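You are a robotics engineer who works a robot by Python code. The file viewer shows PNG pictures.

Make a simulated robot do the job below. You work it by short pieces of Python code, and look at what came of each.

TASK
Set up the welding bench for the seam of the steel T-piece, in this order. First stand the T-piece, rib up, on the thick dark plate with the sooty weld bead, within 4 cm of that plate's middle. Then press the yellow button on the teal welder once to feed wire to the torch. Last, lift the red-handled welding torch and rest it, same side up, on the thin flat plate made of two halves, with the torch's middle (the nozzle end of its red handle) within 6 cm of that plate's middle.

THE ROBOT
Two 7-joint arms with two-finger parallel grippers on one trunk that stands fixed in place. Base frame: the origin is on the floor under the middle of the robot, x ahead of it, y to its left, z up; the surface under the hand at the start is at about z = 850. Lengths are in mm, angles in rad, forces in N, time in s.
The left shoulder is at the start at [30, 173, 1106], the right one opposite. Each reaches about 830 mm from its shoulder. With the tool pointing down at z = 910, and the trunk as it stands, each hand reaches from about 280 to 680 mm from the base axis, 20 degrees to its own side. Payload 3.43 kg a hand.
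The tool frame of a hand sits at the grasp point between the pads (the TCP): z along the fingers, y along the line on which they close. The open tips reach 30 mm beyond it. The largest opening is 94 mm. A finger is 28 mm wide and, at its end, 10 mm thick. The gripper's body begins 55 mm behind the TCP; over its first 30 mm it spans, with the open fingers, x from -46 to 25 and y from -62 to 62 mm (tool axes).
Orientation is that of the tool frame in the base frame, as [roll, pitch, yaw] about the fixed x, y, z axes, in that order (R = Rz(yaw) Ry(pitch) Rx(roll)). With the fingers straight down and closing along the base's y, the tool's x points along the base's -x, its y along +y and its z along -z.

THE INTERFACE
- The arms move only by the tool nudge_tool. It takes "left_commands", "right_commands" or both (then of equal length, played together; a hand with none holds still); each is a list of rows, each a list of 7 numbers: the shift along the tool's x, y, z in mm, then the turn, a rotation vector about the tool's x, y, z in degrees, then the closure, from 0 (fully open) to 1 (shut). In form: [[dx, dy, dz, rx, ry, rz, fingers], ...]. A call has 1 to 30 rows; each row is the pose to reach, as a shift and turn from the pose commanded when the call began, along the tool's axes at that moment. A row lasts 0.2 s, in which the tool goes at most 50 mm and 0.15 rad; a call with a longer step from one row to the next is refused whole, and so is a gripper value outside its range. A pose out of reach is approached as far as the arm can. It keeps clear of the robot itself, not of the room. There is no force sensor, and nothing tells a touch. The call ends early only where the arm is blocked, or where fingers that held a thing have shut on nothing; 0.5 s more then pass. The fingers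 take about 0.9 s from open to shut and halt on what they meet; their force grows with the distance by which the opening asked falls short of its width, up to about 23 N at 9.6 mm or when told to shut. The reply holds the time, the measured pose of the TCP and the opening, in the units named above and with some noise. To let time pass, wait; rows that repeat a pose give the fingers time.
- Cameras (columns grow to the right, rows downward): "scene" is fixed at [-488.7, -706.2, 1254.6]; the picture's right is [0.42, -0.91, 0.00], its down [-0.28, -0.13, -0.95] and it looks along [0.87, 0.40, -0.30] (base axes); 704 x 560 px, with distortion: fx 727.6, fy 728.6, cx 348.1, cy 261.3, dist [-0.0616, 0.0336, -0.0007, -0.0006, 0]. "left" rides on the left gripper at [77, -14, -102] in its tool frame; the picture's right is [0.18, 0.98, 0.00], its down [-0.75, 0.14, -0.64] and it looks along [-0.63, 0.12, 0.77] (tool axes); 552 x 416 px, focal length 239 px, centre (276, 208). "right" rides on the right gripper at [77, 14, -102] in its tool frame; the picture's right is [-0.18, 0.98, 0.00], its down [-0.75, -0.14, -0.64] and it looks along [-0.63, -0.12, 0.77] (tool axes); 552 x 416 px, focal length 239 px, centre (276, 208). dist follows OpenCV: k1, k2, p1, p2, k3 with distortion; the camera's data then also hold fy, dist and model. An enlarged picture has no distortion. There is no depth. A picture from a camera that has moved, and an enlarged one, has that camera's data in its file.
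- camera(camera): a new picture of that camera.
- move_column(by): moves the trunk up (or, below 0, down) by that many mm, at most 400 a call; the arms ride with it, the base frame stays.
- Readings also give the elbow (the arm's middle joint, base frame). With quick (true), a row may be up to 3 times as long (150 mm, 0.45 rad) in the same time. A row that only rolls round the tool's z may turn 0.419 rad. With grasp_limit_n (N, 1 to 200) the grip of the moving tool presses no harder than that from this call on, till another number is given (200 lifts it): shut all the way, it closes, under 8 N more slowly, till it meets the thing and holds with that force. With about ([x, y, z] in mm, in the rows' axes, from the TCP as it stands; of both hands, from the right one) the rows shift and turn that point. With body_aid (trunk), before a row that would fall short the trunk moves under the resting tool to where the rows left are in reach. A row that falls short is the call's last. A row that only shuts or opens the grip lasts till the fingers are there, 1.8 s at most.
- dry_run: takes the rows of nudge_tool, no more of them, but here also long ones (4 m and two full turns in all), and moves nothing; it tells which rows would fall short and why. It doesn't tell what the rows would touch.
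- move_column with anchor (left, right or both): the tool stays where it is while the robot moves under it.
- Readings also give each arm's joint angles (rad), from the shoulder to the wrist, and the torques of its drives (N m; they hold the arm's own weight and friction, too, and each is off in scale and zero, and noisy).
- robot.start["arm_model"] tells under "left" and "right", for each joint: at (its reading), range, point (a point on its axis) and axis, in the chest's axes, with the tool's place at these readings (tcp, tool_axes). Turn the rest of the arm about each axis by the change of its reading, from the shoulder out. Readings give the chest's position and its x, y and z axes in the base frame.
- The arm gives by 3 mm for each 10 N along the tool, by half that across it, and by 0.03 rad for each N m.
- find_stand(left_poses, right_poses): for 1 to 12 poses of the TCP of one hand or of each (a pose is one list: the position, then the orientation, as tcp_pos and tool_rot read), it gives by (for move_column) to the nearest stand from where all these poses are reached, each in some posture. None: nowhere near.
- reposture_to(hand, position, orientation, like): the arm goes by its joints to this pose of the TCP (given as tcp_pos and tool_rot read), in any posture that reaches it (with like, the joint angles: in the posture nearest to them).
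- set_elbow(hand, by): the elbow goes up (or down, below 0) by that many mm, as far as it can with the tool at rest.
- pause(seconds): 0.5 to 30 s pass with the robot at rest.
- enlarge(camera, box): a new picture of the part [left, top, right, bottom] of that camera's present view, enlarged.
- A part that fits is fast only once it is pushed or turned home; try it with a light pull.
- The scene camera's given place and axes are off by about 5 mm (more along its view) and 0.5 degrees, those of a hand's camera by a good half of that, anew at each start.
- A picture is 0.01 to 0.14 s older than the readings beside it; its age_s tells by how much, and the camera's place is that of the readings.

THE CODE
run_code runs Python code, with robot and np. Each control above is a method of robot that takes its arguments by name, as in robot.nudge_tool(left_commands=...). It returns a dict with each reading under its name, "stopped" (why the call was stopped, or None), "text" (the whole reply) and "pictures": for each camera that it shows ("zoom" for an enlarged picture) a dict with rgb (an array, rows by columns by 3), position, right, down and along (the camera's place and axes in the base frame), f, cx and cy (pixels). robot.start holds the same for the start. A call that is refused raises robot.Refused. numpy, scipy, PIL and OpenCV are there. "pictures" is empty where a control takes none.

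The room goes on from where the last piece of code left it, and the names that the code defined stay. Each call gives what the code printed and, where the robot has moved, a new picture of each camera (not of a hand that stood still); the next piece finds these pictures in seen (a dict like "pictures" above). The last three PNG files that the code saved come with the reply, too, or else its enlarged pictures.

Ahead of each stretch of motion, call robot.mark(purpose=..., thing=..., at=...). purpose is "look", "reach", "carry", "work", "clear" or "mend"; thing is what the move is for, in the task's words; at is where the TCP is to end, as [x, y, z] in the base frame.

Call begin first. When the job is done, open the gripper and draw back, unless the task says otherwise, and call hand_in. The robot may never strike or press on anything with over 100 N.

Request:
begin()

```text
The code runs in /workdir/runs/start0.
clock: 0.0
left_tcp_pos: [429.1, -3.1, 1137.6]
left_tool_rot: [3.141, 0.001, 3.141]
left_opening: 94.1
left_joint angles: [-0.616, 0.511, -0.087, 1.525, -0.267, 1.3, 0.634]
left_joint torques: [-4.0, -8.2, 1.9, -7.83, 0.08, 0.08, 0.1]
left_elbow: [185.6, 165.1, 1389.7]
right_tcp_pos: [147.2, -527.2, 1121.8]
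right_tool_rot: [3.141, 0.001, -3.141]
right_opening: 94.2
right_joint angles: [0.894, -0.171, -0.209, 1.841, -0.208, 1.159, -1.052]
right_joint torques: [-1.04, -8.77, 1.79, -5.67, -0.05, -0.01, 0.07]
right_elbow: [11.7, -276.3, 1416.6]
trunk travel left (down, up): [-223.0, 187.0]
chest position: [0.2, 0.6, 1106.4]
chest axes: [[1.0, 0.0, 0.0], [0.0, 1.0, 0.0], [0.0, 0.0, 1.0]]
at 0 s; pictures: scene, right, left
```

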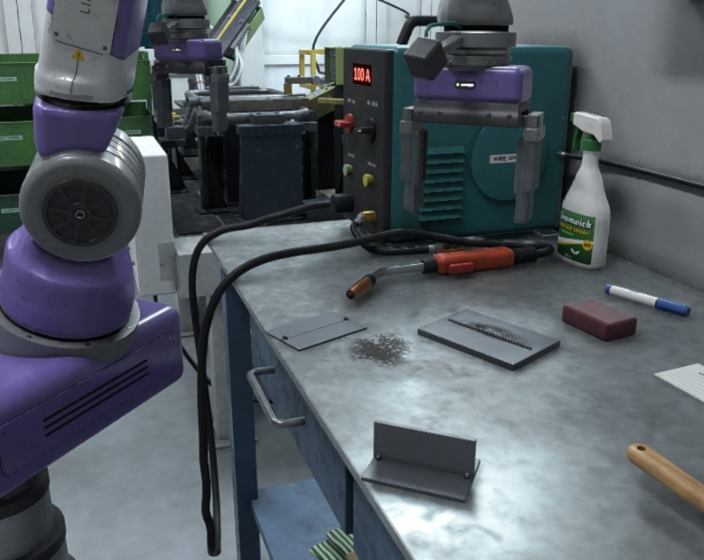

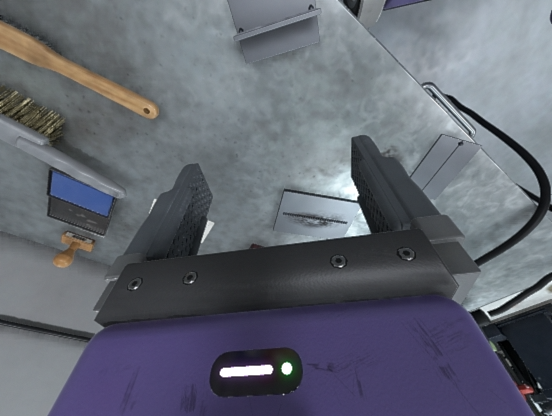

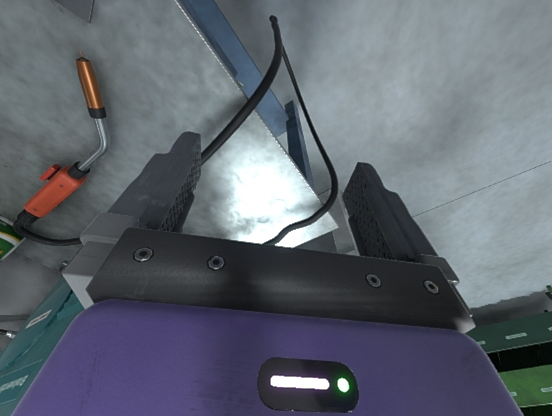

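```python
from PIL import Image
import cv2
print(robot.start.keys())
print(robot.start['arm_model'])
for k,v in robot.start['pictures'].items():
    print(k,{a:b for a,b in v.items() if a!='rgb'})
r=robot.enlarge(camera='scene',box=[340,400,500,527]); Image.fromarray(r['pictures']['zoom']['rgb']).save('a.png'); zT=r['pictures']['zoom']
print({a:b for a,b in zT.items() if a!='rgb'}, zT['rgb'].shape)
r=robot.enlarge(camera='scene',box=[250,180,590,400]); Image.fromarray(r['pictures']['zoom']['rgb']).save('b.png'); zM=r['pictures']['zoom']
r=robot.enlarge(camera='scene',box=[280,30,480,250]); Image.fromarray(r['pictures']['zoom']['rgb']).save('c.png'); zW=r['pictures']['zoom']
```

```text
dict_keys(['stopped', 'text', 'clock', 'left_tcp_pos', 'left_tool_rot', 'left_opening', 'left_joint angles', 'left_joint torques', 'left_elbow', 'right_tcp_pos', 'right_tool_rot', 'right_opening', 'right_joint angles', 'right_joint torques', 'right_elbow', 'trunk travel left (down, up)', 'chest position', 'chest axes', 'pictures', 'arm_model'])
{'left': {'at': [-0.61662, 0.51086, -0.08657, 1.52524, -0.26669, 1.29992, 0.63408], 'range': [[-2.25147, 2.25147], [-1.46608, 2.05949], [-2.56563, 2.56563], [0.03491, 2.56563], [-2.86234, 2.86234], [-2.00713, 2.00713], [-3.00197, 3.00197]], 'point': [[30.0, 119.2, -148.5], [30.0, 173.4, 0.0], [68.6, 176.7, 88.6], [185.5, 163.9, 284.5], [272.4, 111.7, 292.0], [429.5, -3.8, 237.9], [429.5, -3.8, 167.9]], 'axis': [[0.0, 0.3429, 0.9394], [0.5784, 0.7663, -0.2797], [-0.3989, -0.0335, -0.9164], [0.5146, 0.819, -0.2539], [-0.7764, 0.5708, 0.2675], [0.5923, 0.8057, 0.0], [-0.0001, 0.0001, 1.0]], 'slides': [False, False, False, False, False, False, False], 'tcp': [429.5, -3.9, 32.9], 'tool_axes': [[-1.0, -0.0002, -0.0001], [-0.0002, 1.0, -0.0001], [0.0001,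 -0.0001, -1.0]]}, 'right': {'at': [0.89413, -0.17052, -0.20892, 1.84185, -0.20717, 1.1582, -1.05174], 'range': [[-2.25147, 2.25147], [-1.46608, 2.05949], [-2.56563, 2.56563], [0.03491, 2.56563], [-2.86234, 2.86234], [-2.00713, 2.00713], [-3.00197, 3.00197]], 'point': [[30.0, -119.2, -148.5], [30.0, -173.4, 0.0], [19.7, -194.1, 93.9], [11.4, -273.7, 307.9], [55.3, -365.2, 301.5], [147.2, -526.2, 220.4], [147.2, -526.2, 150.4]], 'axis': [[0.0, 0.3429, -0.9394], [0.7796, 0.5883, 0.2147], [-0.1063, -0.2137, 0.9711], [0.8907, 0.4137, 0.1885], [0.4544, -0.7954, -0.401], [0.8683, 0.496, 0.0], [0.0, 0.0, -1.0]], 'slides': [False, False, False, False, False, False, False], 'tcp': [147.2, -526.2, 15.4], 'tool_axes': [[-1.0, 0.0, 0.0], [0.0, 1.0, 0.0], [0.0, 0.0, -1.0]]}}
scene {'position': array([-488.7, -706.2, 1254.6]), 'right': array([ 0.4173, -0.9088,  0.    ]), 'down': array([-0.2755, -0.1265, -0.9529]), 'along': array([ 0.866 ,  0.3976, -0.3032]), 'f': 727.6, 'cx': 348.1, 'cy': 261.3, 'fy': 728.6, 'dist': array([-0.0616,  0.0336, -0.0007, -0.0006,  0.    ]), 'model': 'radial', 'age_s': 0.054}
right {'position': array([  69.4, -512.1, 1222.9]), 'right': array([ 0.1845,  0.9828, -0.001 ]), 'down': array([ 0.7534, -0.1408,  0.6423]), 'along': array([ 0.6311, -0.1193, -0.7665]), 'f': 239.2, 'cx': 276.0, 'cy': 208.0, 'age_s': 0.031}
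left {'position': array([ 353.3,  -19. , 1241.5]), 'right': array([-1.849e-01,  9.828e-01, -3.000e-04]), 'down': array([0.7534, 0.1419, 0.6421]), 'along': array([ 0.631 ,  0.1185, -0.7667]), 'f': 239.2, 'cx': 276.0, 'cy': 208.0, 'age_s': 0.03}
{'position': array([-488.7, -706.2, 1254.6]), 'right': array([ 0.4173, -0.9088,  0.    ]), 'down': array([-0.2755, -0.1265, -0.9529]), 'along': array([ 0.866 ,  0.3976, -0.3032]), 'f': 3165.8, 'cx': 35.4, 'cy': -604.5, 'age_s': 0.054} (563, 704, 3)
at 0 s; pictures: a.png, b.png, c.png
```

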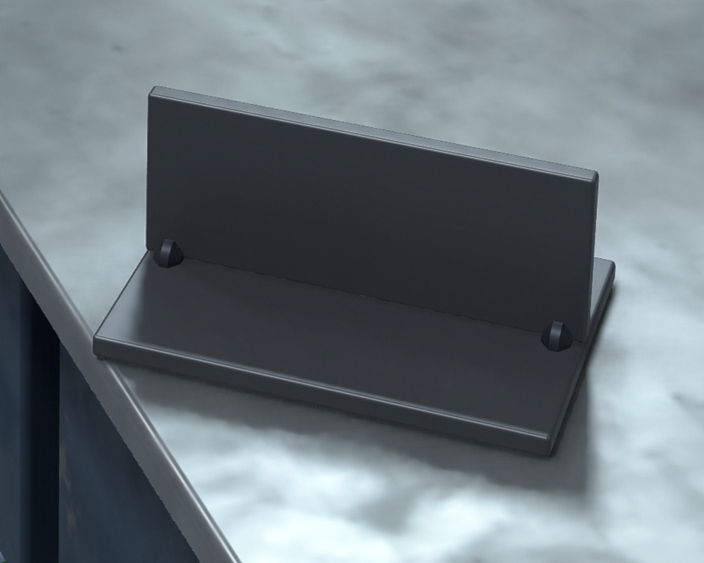

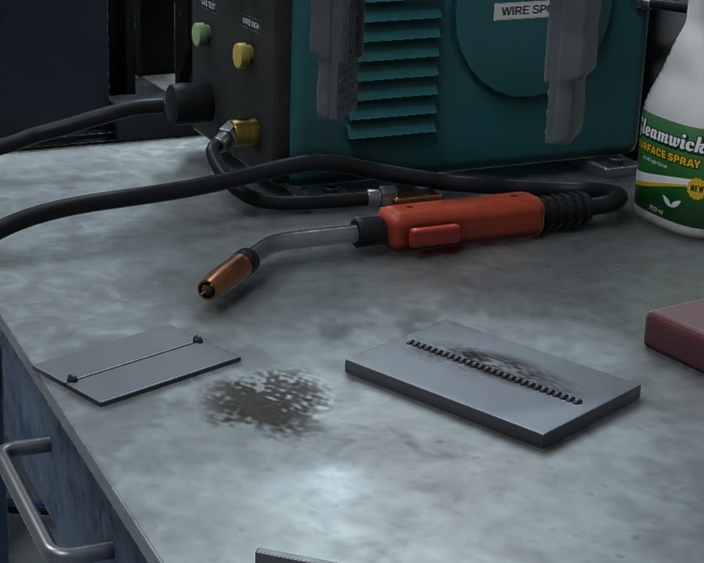

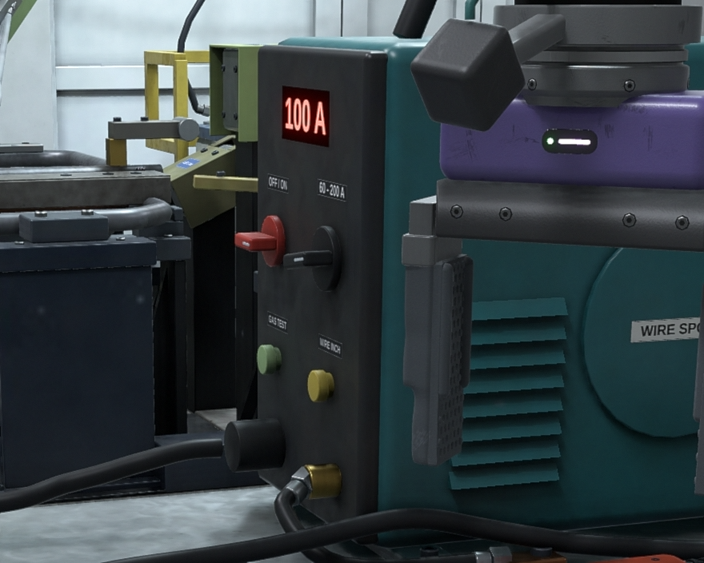

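```python
from scipy.spatial.transform import Rotation as Rot
def ray(c,u,v):
    if 'dist' in c:
        K=np.array([[c['f'],0,c['cx']],[0,c.get('fy',c['f']),c['cy']],[0,0,1]])
        x,y=cv2.undistortPoints(np.array([[[u,v]]],float),K,np.array(c['dist']))[0,0]
    else:
        x=(u-c['cx'])/c['f']; y=(v-c['cy'])/c['f']
    d=np.array(c['right'])*x+np.array(c['down'])*y+np.array(c['along'])
    return np.array(c['position'],float),d/np.linalg.norm(d)
def onz(c,u,v,z):
    o,d=ray(c,u,v); return o+d*(z-o[2])/d[2]
def tri(*obs):
    A=np.zeros((3,3));b=np.zeros(3);R=[]
    for c,u,v in obs:
        o,d=ray(c,u,v);M=np.eye(3)-np.outer(d,d);A+=M;b+=M@o;R.append((o,M))
    p=np.linalg.solve(A,b)
    return p.round(1),[round(float(np.linalg.norm(M@(p-o))),1) for o,M in R]
def proj(c,p):
    q=np.array(p,float)-c['position'];z=q@c['along'];x=q@c['right']/z;y=q@c['down']/z
    if 'dist' in c:
        k1,k2,p1,p2,k3=c['dist'];r2=x*x+y*y;s=1+k1*r2+k2*r2*r2
        x,y=x*s+2*p1*x*y+p2*(r2+2*x*x),y*s+p1*(r2+2*y*y)+2*p2*x*y
    return np.array([c['cx']+c['f']*x,c['cy']+c.get('fy',c['f'])*y])
def zoom(cam,box,name):
    z=robot.enlarge(camera=cam,box=box)['pictures']['zoom']; Image.fromarray(z['rgb']).save(name); return z
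S0=robot.start['pictures']
rT=zoom('right',[215,0,335,90],'a.png')
rP=zoom('right',[260,160,380,250],'b.png')
rH=zoom('right',[385,115,505,205],'c.png')
print(rT['rgb'].shape)
```

```text
(416, 552, 3)
at 0 s; pictures: a.png, b.png, c.png
```

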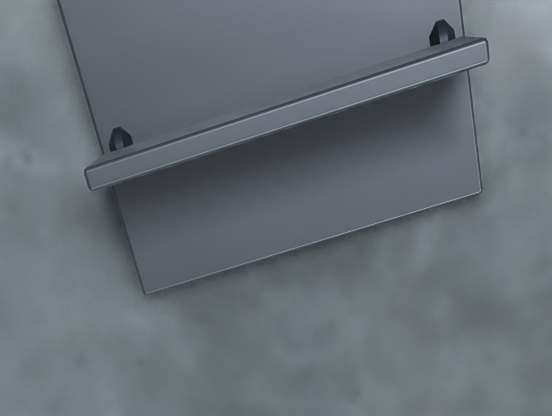

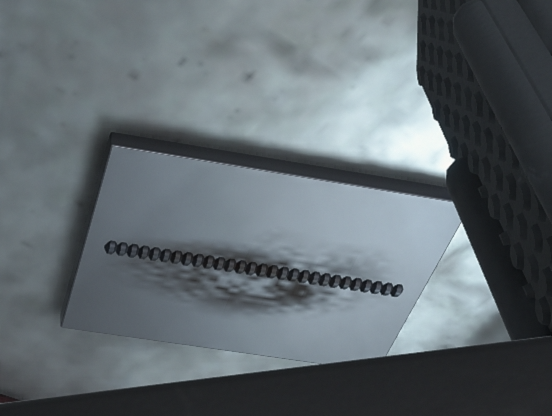

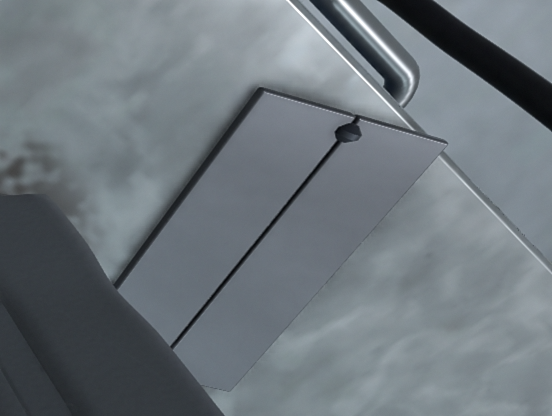

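```python
print('rib +y',tri((zT,152,91),(rT,487,52)))
print('rib -y',tri((zT,596,176),(rT,88,178)))
print('base far -y corner',tri((zT,614,262),(rT,145,293)))
print('tack +y',tri((zT,169,253),(rT,442,33)),'tack -y',tri((zT,556,336),(rT,121,140)))
print('thick: near -y top',tri((zM,543,434),(rP,112,145)),'far -y',tri((zM,640,386),(rP,61,326)))
print('bead ends',tri((zM,580,401),(rP,109,247)),tri((zM,410,343),(rP,399,291)))
print('thin', tri((zM,103,402),(rH,263,91)),tri((zM,34,367),(rH,447,144)),tri((zM,72,378),(rH,348,132)),tri((zM,170,325),(rH,229,391)))
lT=zoom('left',[0,40,180,260],'a.png')
lW=zoom('left',[0,230,140,416],'b.png')
zTo=zoom('scene',[330,200,570,320],'c.png')
print(lT['rgb'].shape,zTo['rgb'].shape)
```

```text
rib +y (array([  81.8, -469.4,  898.2]), [2.8, 2.8])
rib -y (array([  88. , -566.7,  897.4]), [3.6, 3.6])
base far -y corner (array([ 119.3, -564.6,  857.7]), [3.5, 3.5])
tack +y (array([  77.4, -475.5,  861.4]), [3.1, 3.1]) tack -y (array([  83.7, -561.3,  859.9]), [3.5, 3.5])
thick: near -y top (array([ 331. , -549.1,  863. ]), [4.0, 4.0]) far -y (array([ 432.6, -589.8,  860. ]), [4.0, 4.0])
bead ends (array([ 385. , -559.8,  863.6]), [4.6, 4.6]) (array([ 432.2, -435.6,  865.1]), [3.9, 3.9])
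thin (array([ 266.5, -288.5,  863.1]), [2.5, 2.5]) (array([ 299.4, -219.2,  861.8]), [2.2, 2.2]) (array([ 286.1, -256.3,  865.4]), [1.5, 1.5]) (array([ 400.5, -270.2,  863.7]), [2.6, 2.6])
(416, 552, 3) (563, 704, 3)
at 0 s; pictures: a.png, b.png, c.png
```

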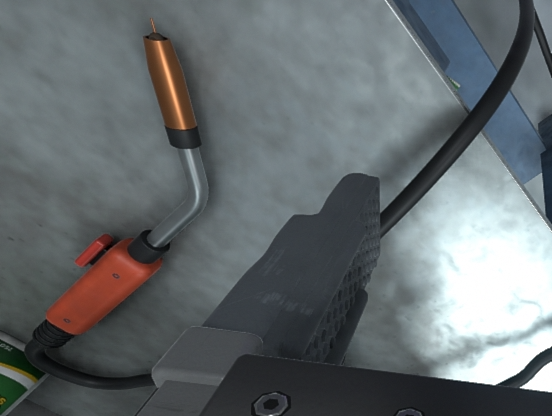

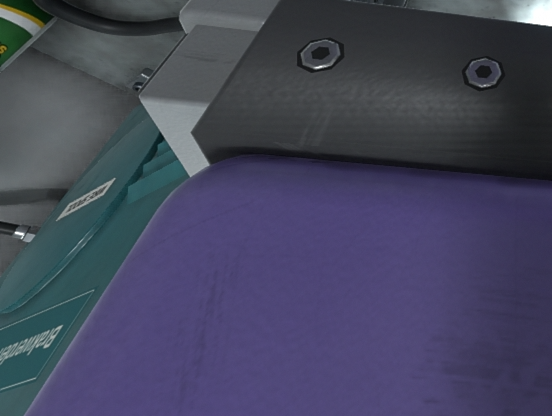

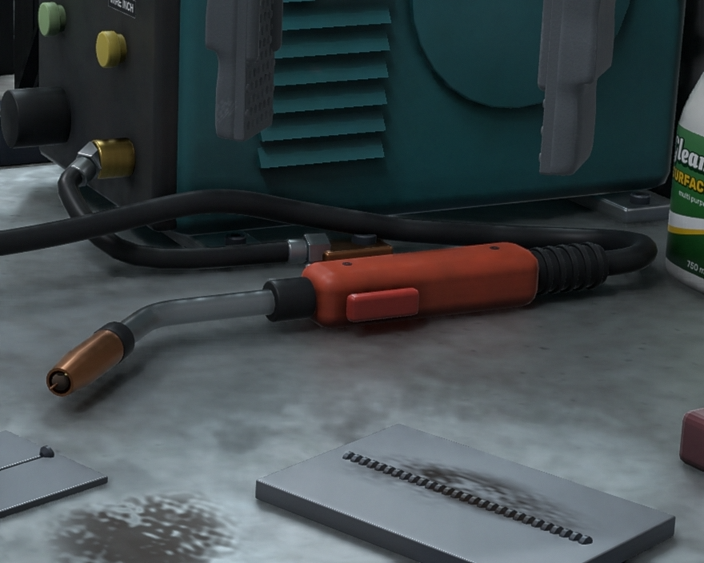

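```python
print('screw front',tri((zTo,347,263),(lT,115,276)))
print('screw rear',tri((zTo,494,247),(lT,66,321)))
print('nozzle',tri((zTo,58,382),(lT,155,37)))
print('wire',tri((zTo,49,391),(lT,152,17)))
zR=zoom('scene',[390,90,560,230],'a.png')
zL=zoom('scene',[135,40,255,150],'b.png')
zB=zoom('scene',[310,130,420,240],'c.png')
for s,z in (('right',zR),('left',zL)):
    p=np.array(robot.start[s+'_tcp_pos'])
    for dy in(47,-47): print(s,dy,[proj(z,p+[dx,dy,-30]).round() for dx in (-10,0,10)])
```

```text
screw front (array([ 673.4, -361.8,  883.3]), [3.9, 3.9])
screw rear (array([ 744.4, -433.2,  883.2]), [3.2, 3.2])
nozzle (array([ 457.3, -270.5,  866.9]), [4.9, 4.9])
wire (array([ 445.5, -270.2,  865.5]), [5.5, 5.5])
right 47 [array([ 80., 492.]), array([ 94., 483.]), array([108., 474.])]
right -47 [array([479., 535.]), array([489., 524.]), array([499., 514.])]
left 47 [array([145., 459.]), array([166., 455.]), array([186., 451.])]
left -47 [array([398., 476.]), array([418., 472.]), array([437., 468.])]
at 0 s; pictures: a.png, b.png, c.png
```

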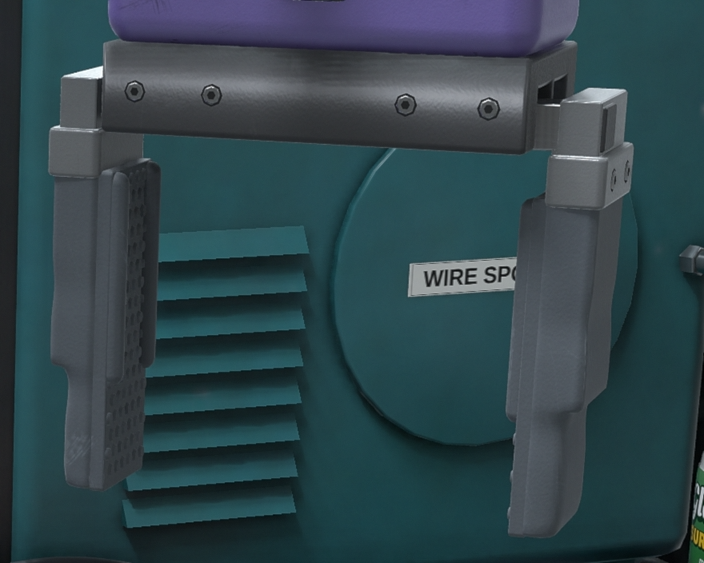

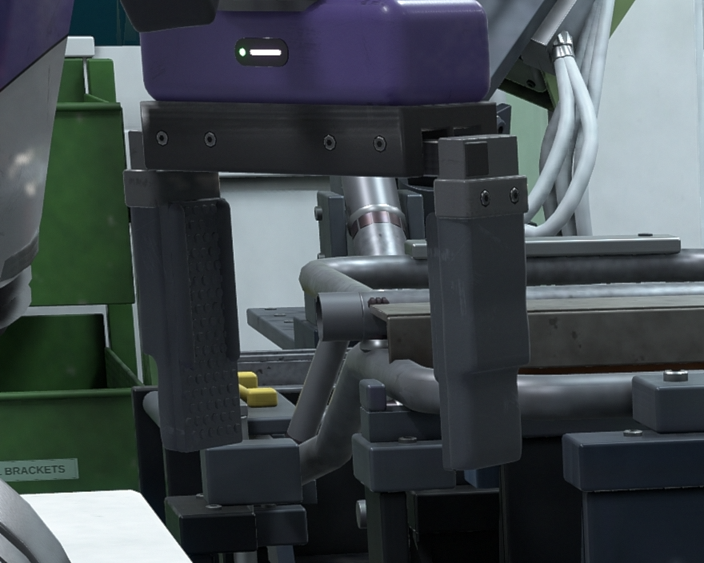

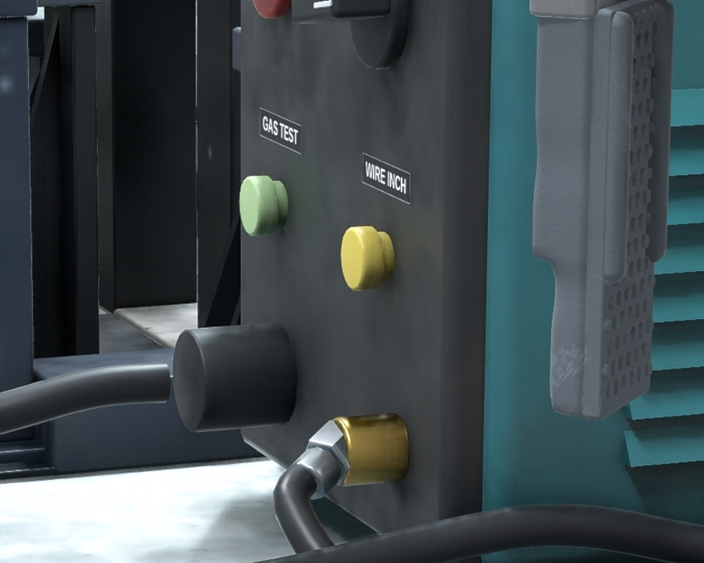

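```python
rF=zoom('right',[150,110,400,270],'a.png')
lF=zoom('left',[150,110,400,270],'b.png')
lP=zoom('left',[20,0,140,90],'c.png')
def Rof(rpy): return Rot.from_euler('xyz',rpy).as_matrix()
for s,z in (('right',rF),('left',lF)):
    p=np.array(robot.start[s+'_tcp_pos']);R=Rof(robot.start[s+'_tool_rot'])
    for dy in(47,-47): print(s,dy,[proj(z,p+R@[dx,dy,30]).round() for dx in (-12,0,12)])
```

```text
right 47 [array([444., 175.]), array([444., 139.]), array([445.,  98.])]
right -47 [array([136., 223.]), array([122., 191.]), array([106., 156.])]
left 47 [array([424., 213.]), array([438., 181.]), array([454., 146.])]
left -47 [array([118., 165.]), array([118., 128.]), array([118.,  87.])]
at 0 s; pictures: a.png, b.png, c.png
```

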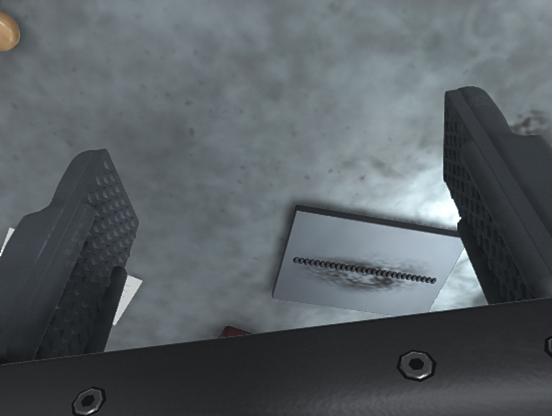

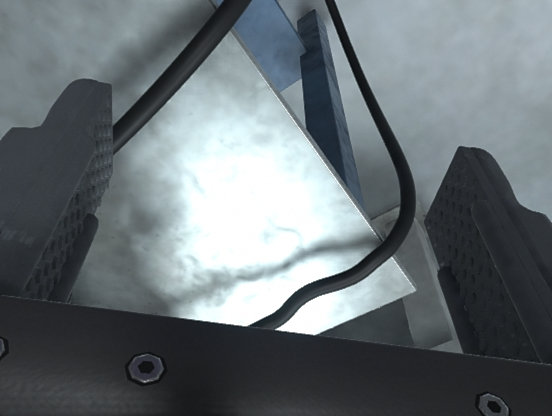

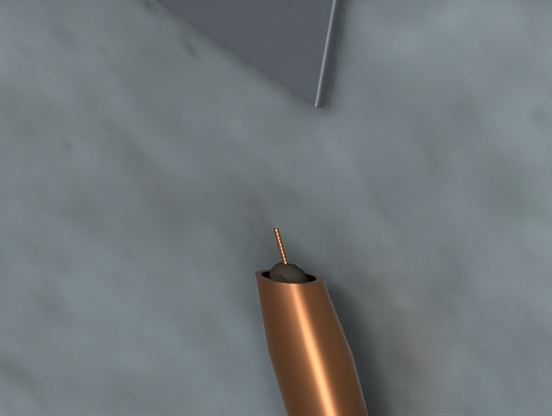

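```python
from scipy.optimize import least_squares
for z in (zT,zM,zW,zTo,zR,zL,zB,S0['scene']): z['id']='scene'
for z in (rT,rP,rH,rF,S0['right']): z['id']='right'
for z in (lT,lW,lF,lP,S0['left']): z['id']='left'
CAL={k:np.zeros(6) for k in('scene','right','left')}
def cor(c,cal=None):
    d=(cal or CAL)[c['id']]
    A=np.c_[c['right'],c['down'],c['along']]
    B=A@Rot.from_rotvec(d[3:]).as_matrix()
    o={k:v for k,v in c.items() if k!='rgb'}
    o.update(position=c['position']+A@d[:3],right=B[:,0],down=B[:,1],along=B[:,2]);return o
PT={'rib+':[(zT,152,91),(rT,487,52)],'rib-':[(zT,596,176),(rT,88,178)],'Tc':[(zT,614,262),(rT,145,293)],
'tack+':[(zT,169,253),(rT,442,33)],'tack-':[(zT,556,336),(rT,121,140)],
'K1':[(zM,543,434),(rP,112,145)],'K2':[(zM,640,386),(rP,61,326)],'bead-':[(zTo,587,540),(rP,109,247)],'bead+':[(zTo,347,457),(rP,399,291)],
'H1':[(zM,103,402),(rH,263,91)],'H2':[(zM,34,367),(rH,447,144)],'Ht':[(zM,72,378),(rH,348,132)],'H3':[(zM,170,325),(rH,229,391),(lP,317,106)],
'sf':[(zTo,347,263),(lT,115,276)],'sr':[(zTo,494,247),(lT,66,321)],'wire':[(zTo,49,391),(lP,276,229)]}
def tp(s,r=None):
    r=r or robot.start; return np.array(r[s+'_tcp_pos']),Rof(r[s+'_tool_rot'])
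TR=tp('right');TL=tp('left')
FO=[(rF,TR,-1,47,444,179),(rF,TR,1,47,445,91),(rF,TR,-1,-47,138,223),(rF,TR,1,-47,105,149),
(lF,TL,-1,47,425,218),(lF,TL,1,47,459,147),(lF,TL,1,-47,111,83),(lF,TL,-1,-47,113,172),
(zR,TR,1,47,104,490),(zR,TR,-1,47,143,472),(zR,TR,1,-47,508,535),(zL,TL,1,47,194,451),(zL,TL,-1,47,242,443),(zL,TL,1,-47,443,468)]
def bundle():
    global CAL,P3
    names=list(PT)
    x0=np.r_[np.zeros(18),13,30,np.concatenate([tri(*PT[n])[0] for n in names])]
    def un(x): return {k:np.r_[x[6*i:6*i+3],x[6*i+3:6*i+6]/1000] for i,k in enumerate(('scene','right','left'))}
    def res(x):
        cal=un(x);r=[]
        r+=list(x[:6]/[4,4,7,8,8,8]);r+=list(x[6:12]/[2.5,2.5,3,5,5,5]);r+=list(x[12:18]/[2.5,2.5,3,5,5,5]);r+=[(x[18]-13)/1,(x[19]-30)/0.5]
        def e(c,p,u,v,s):
            cc=cor(c,cal);z=(p-cc['position'])@cc['along'];return list((proj(cc,p)-[u,v])/np.hypot(1.5,s*cc['f']/z))
        for c,(p,R),sx,y,u,v in FO: r+=e(c,p+R@[sx*x[18],y,x[19]],u,v,0.9)
        for i,n in enumerate(names):
            for c,u,v in PT[n]: r+=e(c,x[20+3*i:23+3*i],u,v,0.5)
        return np.array(r)
    s=least_squares(res,x0,loss='soft_l1');CAL=un(s.x)
    P3={n:s.x[20+3*i:23+3*i] for i,n in enumerate(names)}
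    print('cal',s.x[:20].round(1),'rms',np.sqrt(np.mean(s.fun**2)).round(2))
    for n in names: print(n,P3[n].round(1),T(*PT[n])[1])
def T(*o): return tri(*[(cor(c),u,v) for c,u,v in o])
def Z(c,u,v,z): return onz(cor(c),u,v,z).round(1)
bundle()
```

```text
cal [  0.3  -0.3  -4.6  -2.8 -11.9  -3.8  -1.6   0.8  -1.4  -1.4   9.9  -4.
   0.3  -1.2   3.4   0.6   0.4  -0.8  13.1  30. ] rms 0.44
rib+ [  80.9 -465.4  894.2] [0.3, 0.3]
rib- [  87.8 -563.9  894.9] [0.3, 0.3]
Tc [ 119.4 -561.4  854.6] [0.1, 0.1]
tack+ [  76.4 -471.5  857.2] [0.0, 0.0]
tack- [  83.4 -558.5  856.8] [0.2, 0.2]
K1 [ 333.2 -543.3  859.9] [0.2, 0.2]
K2 [ 434.4 -583.2  858.2] [0.0, 0.0]
bead- [ 387.2 -553.1  860.8] [0.2, 0.2]
bead+ [ 439.2 -426.   858.7] [0.2, 0.2]
H1 [ 271.1 -275.9  854.2] [0.0, 0.0]
H2 [ 305.7 -202.7  851.6] [0.3, 0.3]
Ht [ 291.9 -242.4  855.7] [0.8, 0.8]
H3 [ 413.9 -252.   850.6] [0.6, 0.3, 0.5]
sf [ 666.1 -351.6  884.8] [0.0, 0.0]
sr [ 736.  -422.   884.8] [0.2, 0.2]
wire [ 443.3 -262.6  865.6] [0.2, 0.2]
at 0 s; pictures: none, as the robot has not moved
```

```python
K=[Z(zM,*p,859) for p in((543,434),(640,386),(445,320),(346,360))];print('thick',K,np.mean(K,0))
H=[Z(zM,*p,852.5) for p in((103,402),(34,367),(170,325),(241,357))];print('thin',H,np.mean(H,0))
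print('T base',[Z(zT,*p,855) for p in((94,337),(550,437),(614,262))])
def ortho(c,z,name,x0=-100,x1=1100,y0=-1000,y1=200,s=0.8):
    cc=cor(c)
    xs=np.arange(x1,x0,-1/s);ys=np.arange(y1,y0,-1/s)
    Y,X=np.meshgrid(ys,xs);P=np.stack([X,Y,np.full_like(X,z)],-1).reshape(-1,3)
    uv=proj(cc,P).astype(np.float32)
    im=cv2.remap(c['rgb'],uv[0].reshape(X.shape),uv[1].reshape(X.shape),cv2.INTER_CUBIC)
    for x in range(x0,x1+1,100):
        v=int((x1-x)*s);cv2.line(im,(0,v),(im.shape[1],v),(255,255,0),1);cv2.putText(im,str(x),(2,v-2),0,0.4,(255,255,0))
    for y in range(y0,y1+1,100):
        u=int((y1-y)*s);cv2.line(im,(u,0),(u,im.shape[0]),(255,255,0),1);cv2.putText(im,str(y),(u+2,12),0,0.4,(255,255,0))
    Image.fromarray(im).save(name)
ortho(S0['scene'],850,'a.png')
zW2=zoom('scene',[310,10,630,290],'b.png');zW2['id']='scene'
zC=zoom('scene',[0,200,380,560],'c.png');zC['id']='scene'
```

```text
thick [array([ 335.3, -543.1,  859. ]), array([ 432.5, -583.5,  859. ]), array([ 490.9, -435.9,  859. ]), array([ 391.2, -396.7,  859. ])] [ 412.475 -489.8    859.   ]
thin [array([ 274.1, -274.3,  852.5]), array([ 303.6, -204.6,  852.5]), array([ 411.7, -253.6,  852.5]), array([ 379.5, -324.4,  852.5])] [ 342.225 -264.225  852.5  ]
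T base [array([  43.1, -468.3,  855. ]), array([  51.4, -567. ,  855. ]), array([ 118.9, -561.7,  855. ])]
at 0 s; pictures: a.png, b.png, c.png
```

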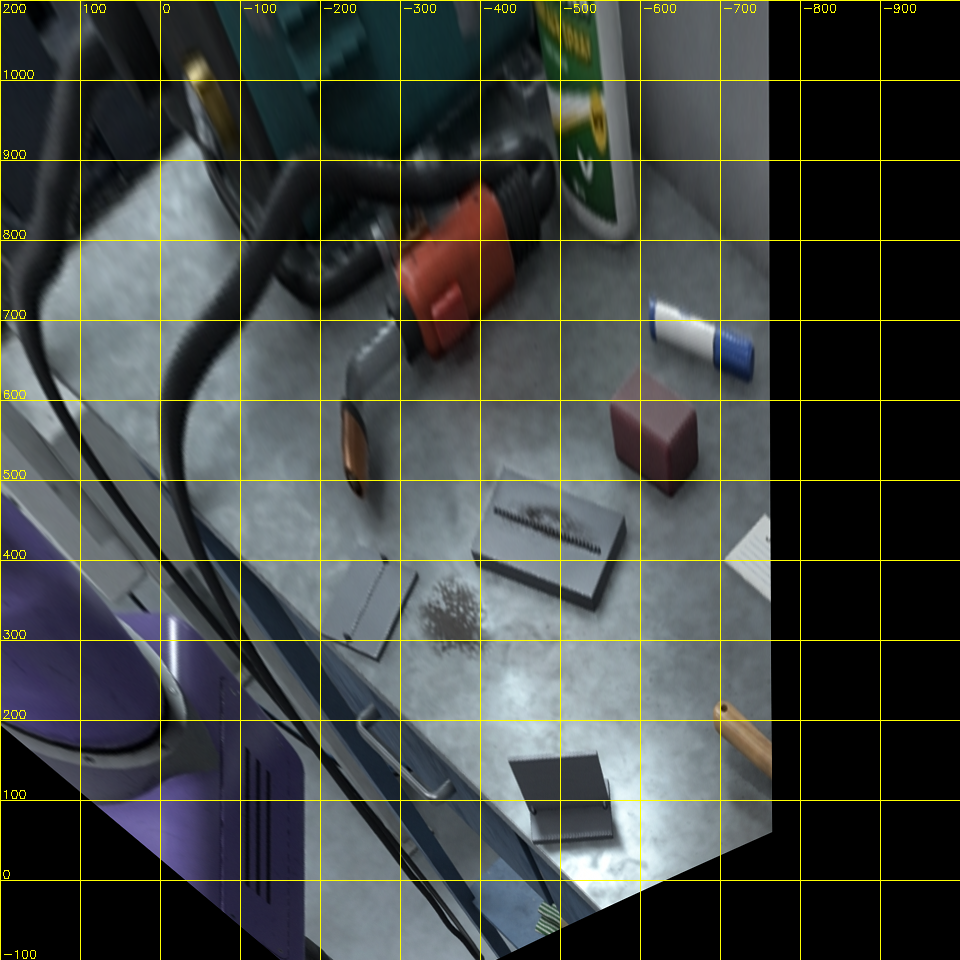

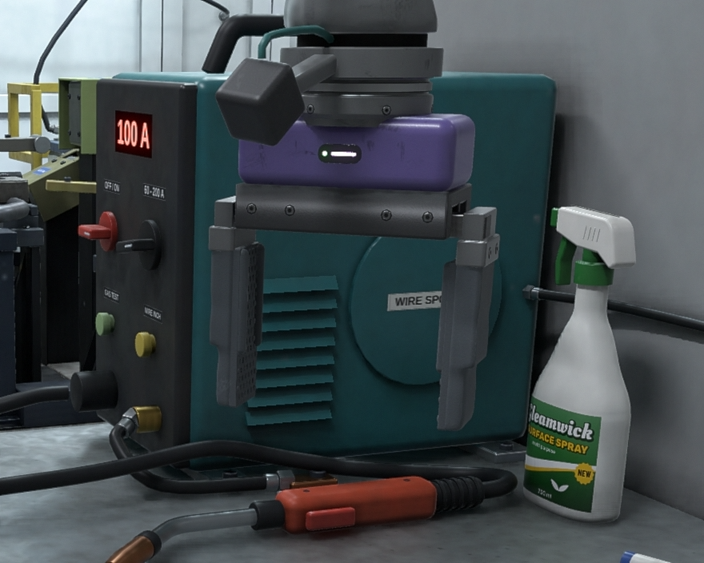

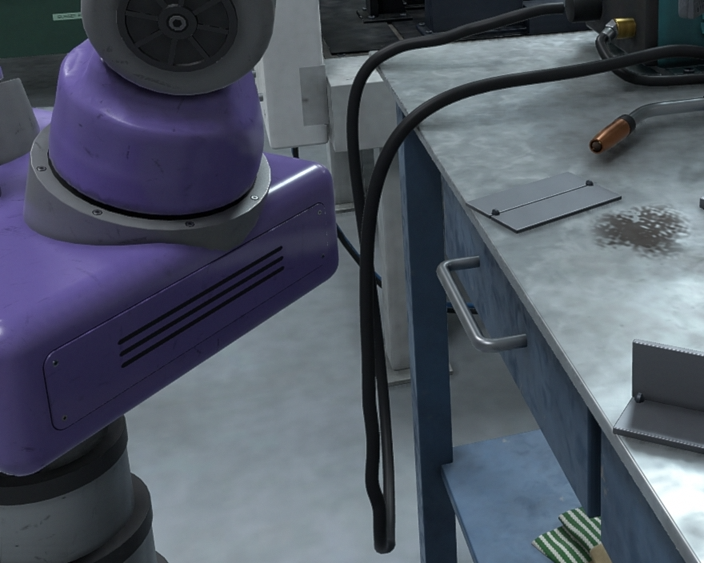

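```python
RD=np.diag([-1.,1,-1])
def Rz(d): return Rot.from_euler('z',d,degrees=True).as_matrix()
CMD={'right':[np.array([147.2,-526.4,1121.8]),RD.copy(),0.0],'left':[np.array([429.4,-3.7,1138.8]),RD.copy(),0.0]}
def plan(side,keys,v=40,w=0.125,blend=0.35,ramp=3,start=None):
    """keys: list of (pos,R,grip); smooth path with rounded corners -> list of world poses"""
    ks=[start or CMD[side]]+[[np.array(p,float),R,g] for p,R,g in keys]
    R0=ks[0][1]
    X=np.array([np.r_[p,Rot.from_matrix(R0.T@R).as_rotvec(),g] for p,R,g in ks])
    def L(d): return np.maximum(np.linalg.norm(d[...,:3],axis=-1)/v,np.linalg.norm(d[...,3:6],axis=-1)/w)
    seg=L(np.diff(X,axis=0));pts=[X[0]]
    for i in range(1,len(X)-1):
        b=min(seg[i-1],seg[i])*blend
        a=X[i]+(X[i-1]-X[i])*b/seg[i-1];c=X[i]+(X[i+1]-X[i])*b/seg[i]
        for t in np.linspace(0,1,15): pts.append((1-t)**2*a+2*t*(1-t)*X[i]+t*t*c)
    pts.append(X[-1]);pts=np.array(pts)
    s=np.r_[0,np.cumsum(L(np.diff(pts,axis=0))+1e-9)]
    n=1
    while True:
        sp=np.minimum(1,np.minimum(np.arange(1,n+1),np.arange(n,0,-1))/ramp)
        if sp.sum()>=s[-1]: break
        n+=1
    ss=np.cumsum(sp)/sp.sum()*s[-1]
    Y=np.stack([np.interp(ss,s,pts[:,j]) for j in range(7)],1)
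    return [[y[:3],R0@Rot.from_rotvec(y[3:6]).as_matrix(),float(np.clip(y[6],0,1))] for y in Y]
def rows(side,poses):
    p0,R0,_=CMD[side]
    return [[float(a) for a in np.r_[R0.T@(p-p0),Rot.from_matrix(R0.T@R).as_rotvec(degrees=True),g]] for p,R,g in poses]
def go(side,poses,**kw):
    global LAST
    r=robot.nudge_tool(**{side+'_commands':rows(side,poses)},**kw);LAST=r
    CMD[side]=[np.array(poses[-1][0],float),poses[-1][1],poses[-1][2]]
    p,R=tp(side,r)
    print('n',len(poses),'stopped',r['stopped'],'t',r['clock'],'pos',p,'err',(p-CMD[side][0]).round(1),'rot err',Rot.from_matrix(R@CMD[side][1].T).as_rotvec(degrees=True).round(2),'open',r[side+'_opening'])
    print('  q',r[side+'_joint angles'],'tau',r[side+'_joint torques'],'elbow',r[side+'_elbow'],'chest',r['chest position'])
    return r
RT=Rz(-86)@RD
ps=plan('right',[([84.3,-514.6,965],RT,0.45)])
print(robot.dry_run(right_commands=rows('right',ps+[[np.array([84.3,-514.6,892]),RT,0.45],[np.array([84.3,-514.6,950]),RT,0.45],[np.array([412,-490,950]),Rz(-112)@RD,.45],[np.array([412,-490,902]),Rz(-112)@RD,.45]]))['text'])
robot.mark(purpose='reach',thing='steel T-piece',at=[84.3,-514.6,892])
r=go('right',ps)
z1=zoom('right',[176,60,376,210],'a.png');z1['id']='right'
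for n in('rib+','rib-','Tc','tack+','tack-'): print(n,proj(cor(z1),P3[n]).round())
```

```text
every row is in reach
n 15 stopped None t 3.5 pos [  83.7 -514.9  963.7] err [-0.6 -0.3 -1.3] rot err [ 0.3  -0.19 -0.21] open 52.0
  q [1.086, 0.023, -0.314, 2.173, -0.086, 0.607, 0.168] tau [-0.51, -9.93, 0.43, -4.42, 0.02, -0.05, 0.05] elbow [41.8, -321.6, 1394.4] chest [0.2, 0.6, 1106.4]
rib+ [244.  28.]
rib- [308. 369.]
Tc [388. 291.]
tack+ [235.  29.]
tack- [290. 296.]
at 4 s; pictures: scene, right, a.png
```

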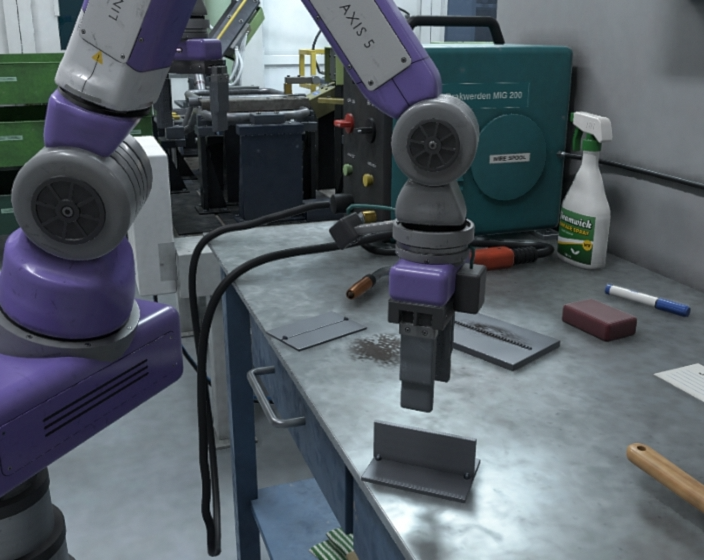

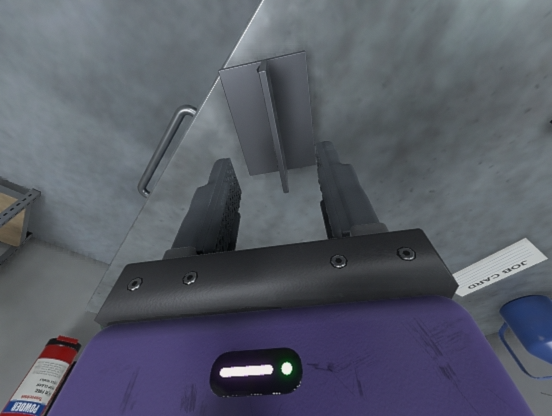

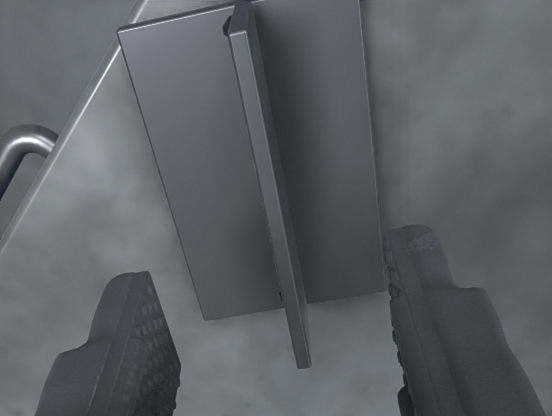

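```python
PT['rib+'].append((z1,238,33));PT['rib-'].append((z1,304,367));PT['Tc'].append((z1,384,291))
PT['Tc2']=[(zT,94,337),(z1,118,30)];PT['Tc3']=[(zT,550,437),(z1,204,319)]
bundle()
c=(P3['rib+']+P3['rib-'])/2;print(c)
robot.mark(purpose='reach',thing='steel T-piece',at=[float(c[0]),float(c[1]),892])
ps=plan('right',[([c[0]+0.3,c[1],893],RT,0.6)],v=25,ramp=2)
ps.append([ps[-1][0],RT,1.0])
r=go('right',ps)
```

```text
cal [ -1.   -0.7  -7.2  -3.7 -10.6  -2.4  -1.    1.1  -2.7   0.1   7.6  -4.6
   0.3  -1.2   3.5   0.9   0.7   0.1  13.1  30. ] rms 0.46
rib+ [  79.7 -465.4  893.9] [0.4, 0.2, 0.3]
rib- [  86.8 -563.9  894. ] [0.4, 0.2, 0.3]
Tc [ 118.4 -561.6  853.9] [0.1, 0.1, 0.2]
tack+ [  75.4 -471.3  856.5] [0.0, 0.0]
tack- [  82.3 -558.6  856. ] [0.1, 0.1]
K1 [ 333.5 -543.7  858.6] [0.1, 0.1]
K2 [ 435.3 -583.9  856.6] [0.1, 0.1]
bead- [ 387.9 -553.6  859.3] [0.2, 0.2]
bead+ [ 440.  -426.   857.3] [0.1, 0.1]
H1 [ 270.8 -275.4  853.5] [0.1, 0.1]
H2 [ 305.4 -202.3  851. ] [0.3, 0.3]
Ht [ 291.6 -241.9  855. ] [0.7, 0.7]
H3 [ 413.7 -252.   850. ] [0.6, 0.2, 0.4]
sf [ 666.4 -352.2  883.7] [0.0, 0.0]
sr [ 736.5 -422.9  883.6] [0.1, 0.1]
wire [ 443.1 -262.7  864.9] [0.3, 0.3]
Tc2 [  42.9 -467.7  853.7] [0.2, 0.2]
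Tc3 [  50.3 -566.5  853.9] [0.6, 0.6]
[  83.27371368 -514.65447253  893.95671245]
n 5 stopped None t 5.4 pos [  82.3 -514.5  892.6] err [-1.3  0.2 -0.4] rot err [-0.21 -0.34  0.19] open 9.6
  q [1.154, 0.222, -0.286, 2.204, 0.045, 0.375, 0.035] tau [-0.97, -11.77, -0.64, -2.92, -0.28, 0.05, 0.16] elbow [63.4, -374.5, 1358.4] chest [0.3, 0.6, 1106.4]
at 5 s; pictures: scene, right
```

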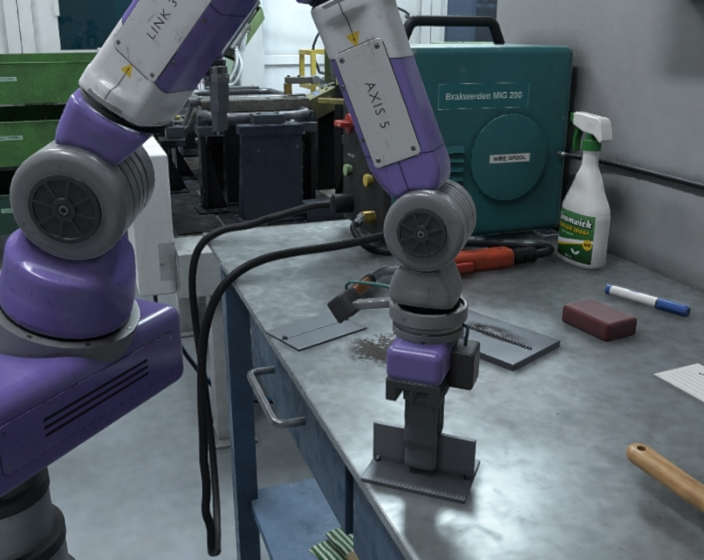

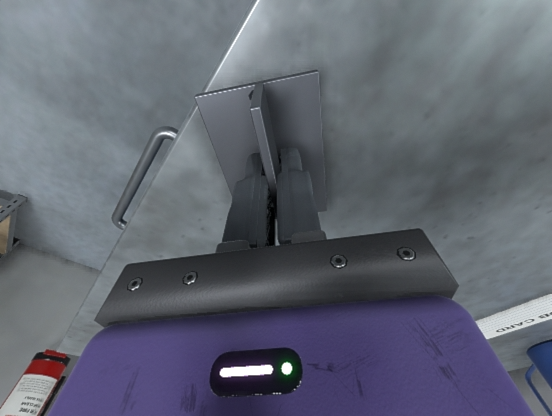

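```python
r=robot.camera(camera='right');print(r['text'])
z2=zoom('right',[196,110,356,250],'a.png')
z3=zoom('scene',[350,380,510,510],'b.png')
```

```text
taken
at 5 s; pictures: a.png, b.png
```

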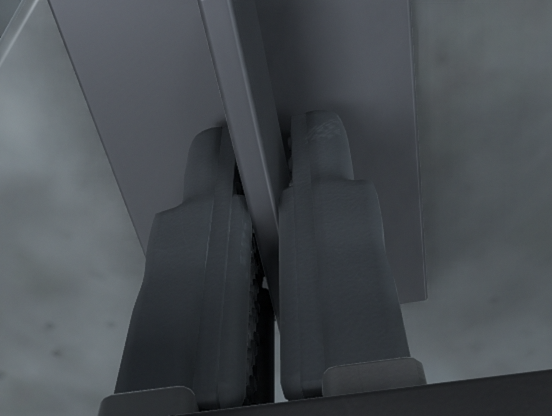

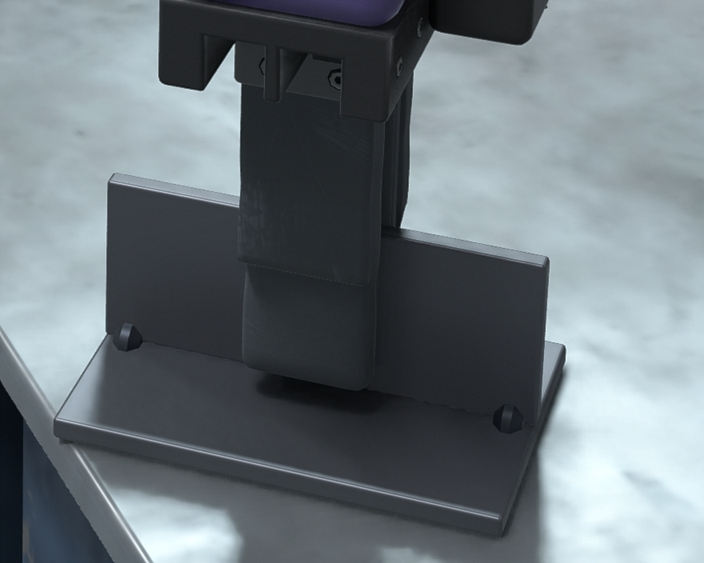

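```python
K=[Z(zM,*p,858) for p in((543,434),(640,386),(445,320),(346,360))];KC=np.mean(K,0);print(K,KC)
RP=Rz(-22)@RD
p=CMD['right'][0]
robot.mark(purpose='carry',thing='steel T-piece',at=[float(KC[0]),float(KC[1]),902.5])
ps=plan('right',[(p+[4,0,55],RT,1),([KC[0],KC[1],955],RP,1),([KC[0],KC[1],909],RP,1)],v=32,blend=0.7)
r=go('right',ps)
z3=zoom('scene',[405,270,575,400],'a.png');z3['id']='scene'
z4=zoom('right',[130,40,410,250],'b.png');z4['id']='right'
```

```text
[array([ 334.9, -543.6,  858. ]), array([ 431.9, -584.3,  858. ]), array([ 490.7, -436.4,  858. ]), array([ 391.1, -396.8,  858. ])] [ 412.15  -490.275  858.   ]
n 15 stopped None t 8.9 pos [ 411.7 -489.9  909.2] err [-0.4  0.4  0.2] rot err [ 0.05  0.04 -0.26] open 9.6
  q [0.675, 0.599, 0.026, 1.538, -0.398, 0.827, -0.023] tau [-5.56, -18.75, 3.24, -5.34, -0.01, 0.06, 0.09] elbow [192.0, -381.5, 1291.6] chest [0.3, 0.4, 1105.9]
at 9 s; pictures: scene, right, a.png, b.png
```

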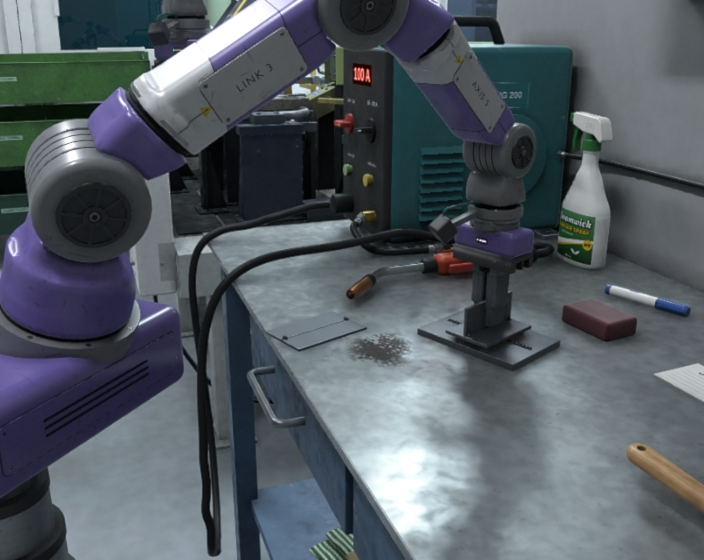

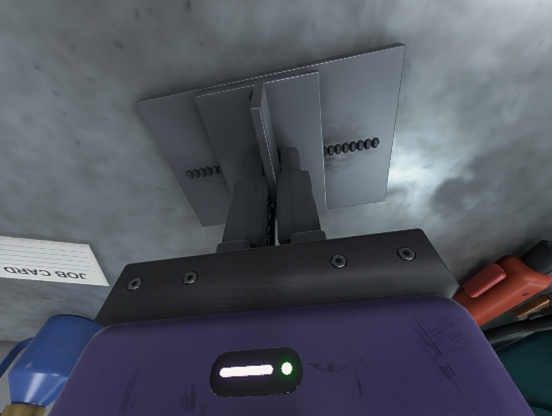

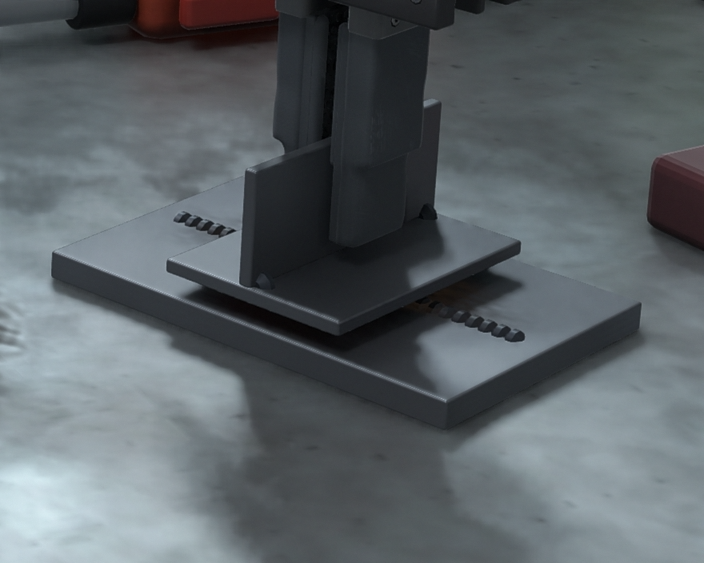

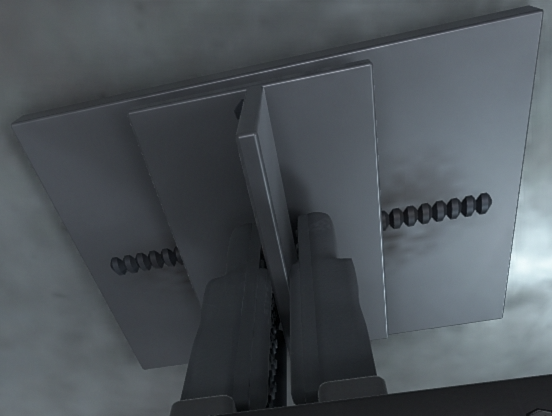

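```python
PT['K1']=[(z3,447,402),(rP,112,145),(z4,12,124)];PT['K2']=[(z3,641,303),(rP,61,326),(z4,143,369)]
PT['K3']=[(zTo,397,425),(z4,503,318)];PT['K4']=[(z3,51,253),(z4,544,11)]
PT['bead-'].append((z4,117,266));PT['bead+'].append((z4,484,203))
PT['Th1']=[(z3,339,323),(z4,129,113)];PT['Th2']=[(z3,167,260),(z4,371,64)]
bundle()
print('plate bottom',[(h,proj(cor(z3),P3['K1']-[0,0,h]).round()) for h in(8,9,10)])
rG=zoom('right',[440,230,552,340],'a.png');rG['id']='right'
```

```text
cal [-2.8  0.  -9.2 -2.9 -8.3 -3.9 -0.2  0.4 -3.5 -3.7  4.9 -5.3  0.4 -1.3
  3.3 -0.6 -0.1 -1.3 13.1 30. ] rms 0.46
rib+ [  80.  -465.4  893.1] [0.4, 0.3, 0.2]
rib- [  87.  -564.2  893.4] [0.3, 0.2, 0.2]
Tc [ 118.7 -562.   853.2] [0.1, 0.2, 0.2]
tack+ [  75.8 -471.4  855.6] [0.0, 0.0]
tack- [  82.6 -559.   855.2] [0.1, 0.1]
K1 [ 335.5 -544.5  857.3] [0.2, 0.1, 0.1]
K2 [ 437.2 -585.3  857.1] [0.2, 0.5, 0.6]
bead- [ 390.7 -554.3  858.2] [0.2, 0.4, 0.2]
bead+ [ 442.5 -426.4  856.5] [0.2, 0.1, 0.2]
H1 [ 271.8 -275.4  852.7] [0.1, 0.1]
H2 [ 306.6 -202.2  850.2] [0.3, 0.3]
Ht [ 292.7 -241.9  854.3] [0.7, 0.7]
H3 [ 414.4 -252.5  850.1] [0.4, 0.1, 0.4]
sf [ 667.8 -353.1  883.9] [0.1, 0.1]
sr [ 738.2 -424.1  883.9] [0.0, 0.0]
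wire [ 443.8 -263.3  864.8] [0.3, 0.3]
Tc2 [  42.8 -467.7  852.9] [0.1, 0.1]
Tc3 [  50.1 -567.   853.3] [0.5, 0.5]
K3 [ 499.9 -435.5  854.7] [0.5, 0.5]
K4 [ 395.8 -394.8  856. ] [0.2, 0.2]
Th1 [ 352.3 -506.   869.2] [0.1, 0.1]
Th2 [ 378.7 -441.6  868.5] [0.0, 0.0]
plate bottom [(8, array([445., 426.])), (9, array([444., 429.])), (10, array([444., 432.]))]
at 9 s; pictures: a.png
```

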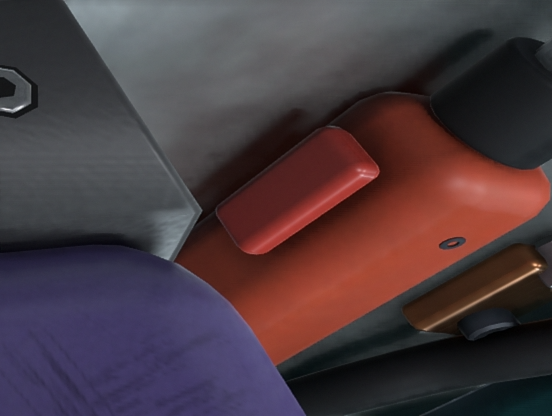

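```python
robot.mark(purpose='carry',thing='steel T-piece',at=[415.5,-490.3,901.5])
ps=plan('right',[([415.5,-490.3,901.5],RP,1)],v=6,ramp=2)
r=go('right',ps)
z3=zoom('scene',[405,270,575,400],'a.png');z3['id']='scene'
```

```text
n 3 stopped None t 9.7 pos [ 415.6 -490.6  901.2] err [ 0.1 -0.3 -0.3] rot err [ 0.01 -0.07 -0.26] open 9.6
  q [0.674, 0.623, 0.024, 1.518, -0.398, 0.82, -0.019] tau [-6.16, -17.58, 3.1, -5.41, 0.01, 0.06, 0.14] elbow [199.7, -380.8, 1285.8] chest [0.4, 0.4, 1105.9]
at 10 s; pictures: scene, right, a.png
```

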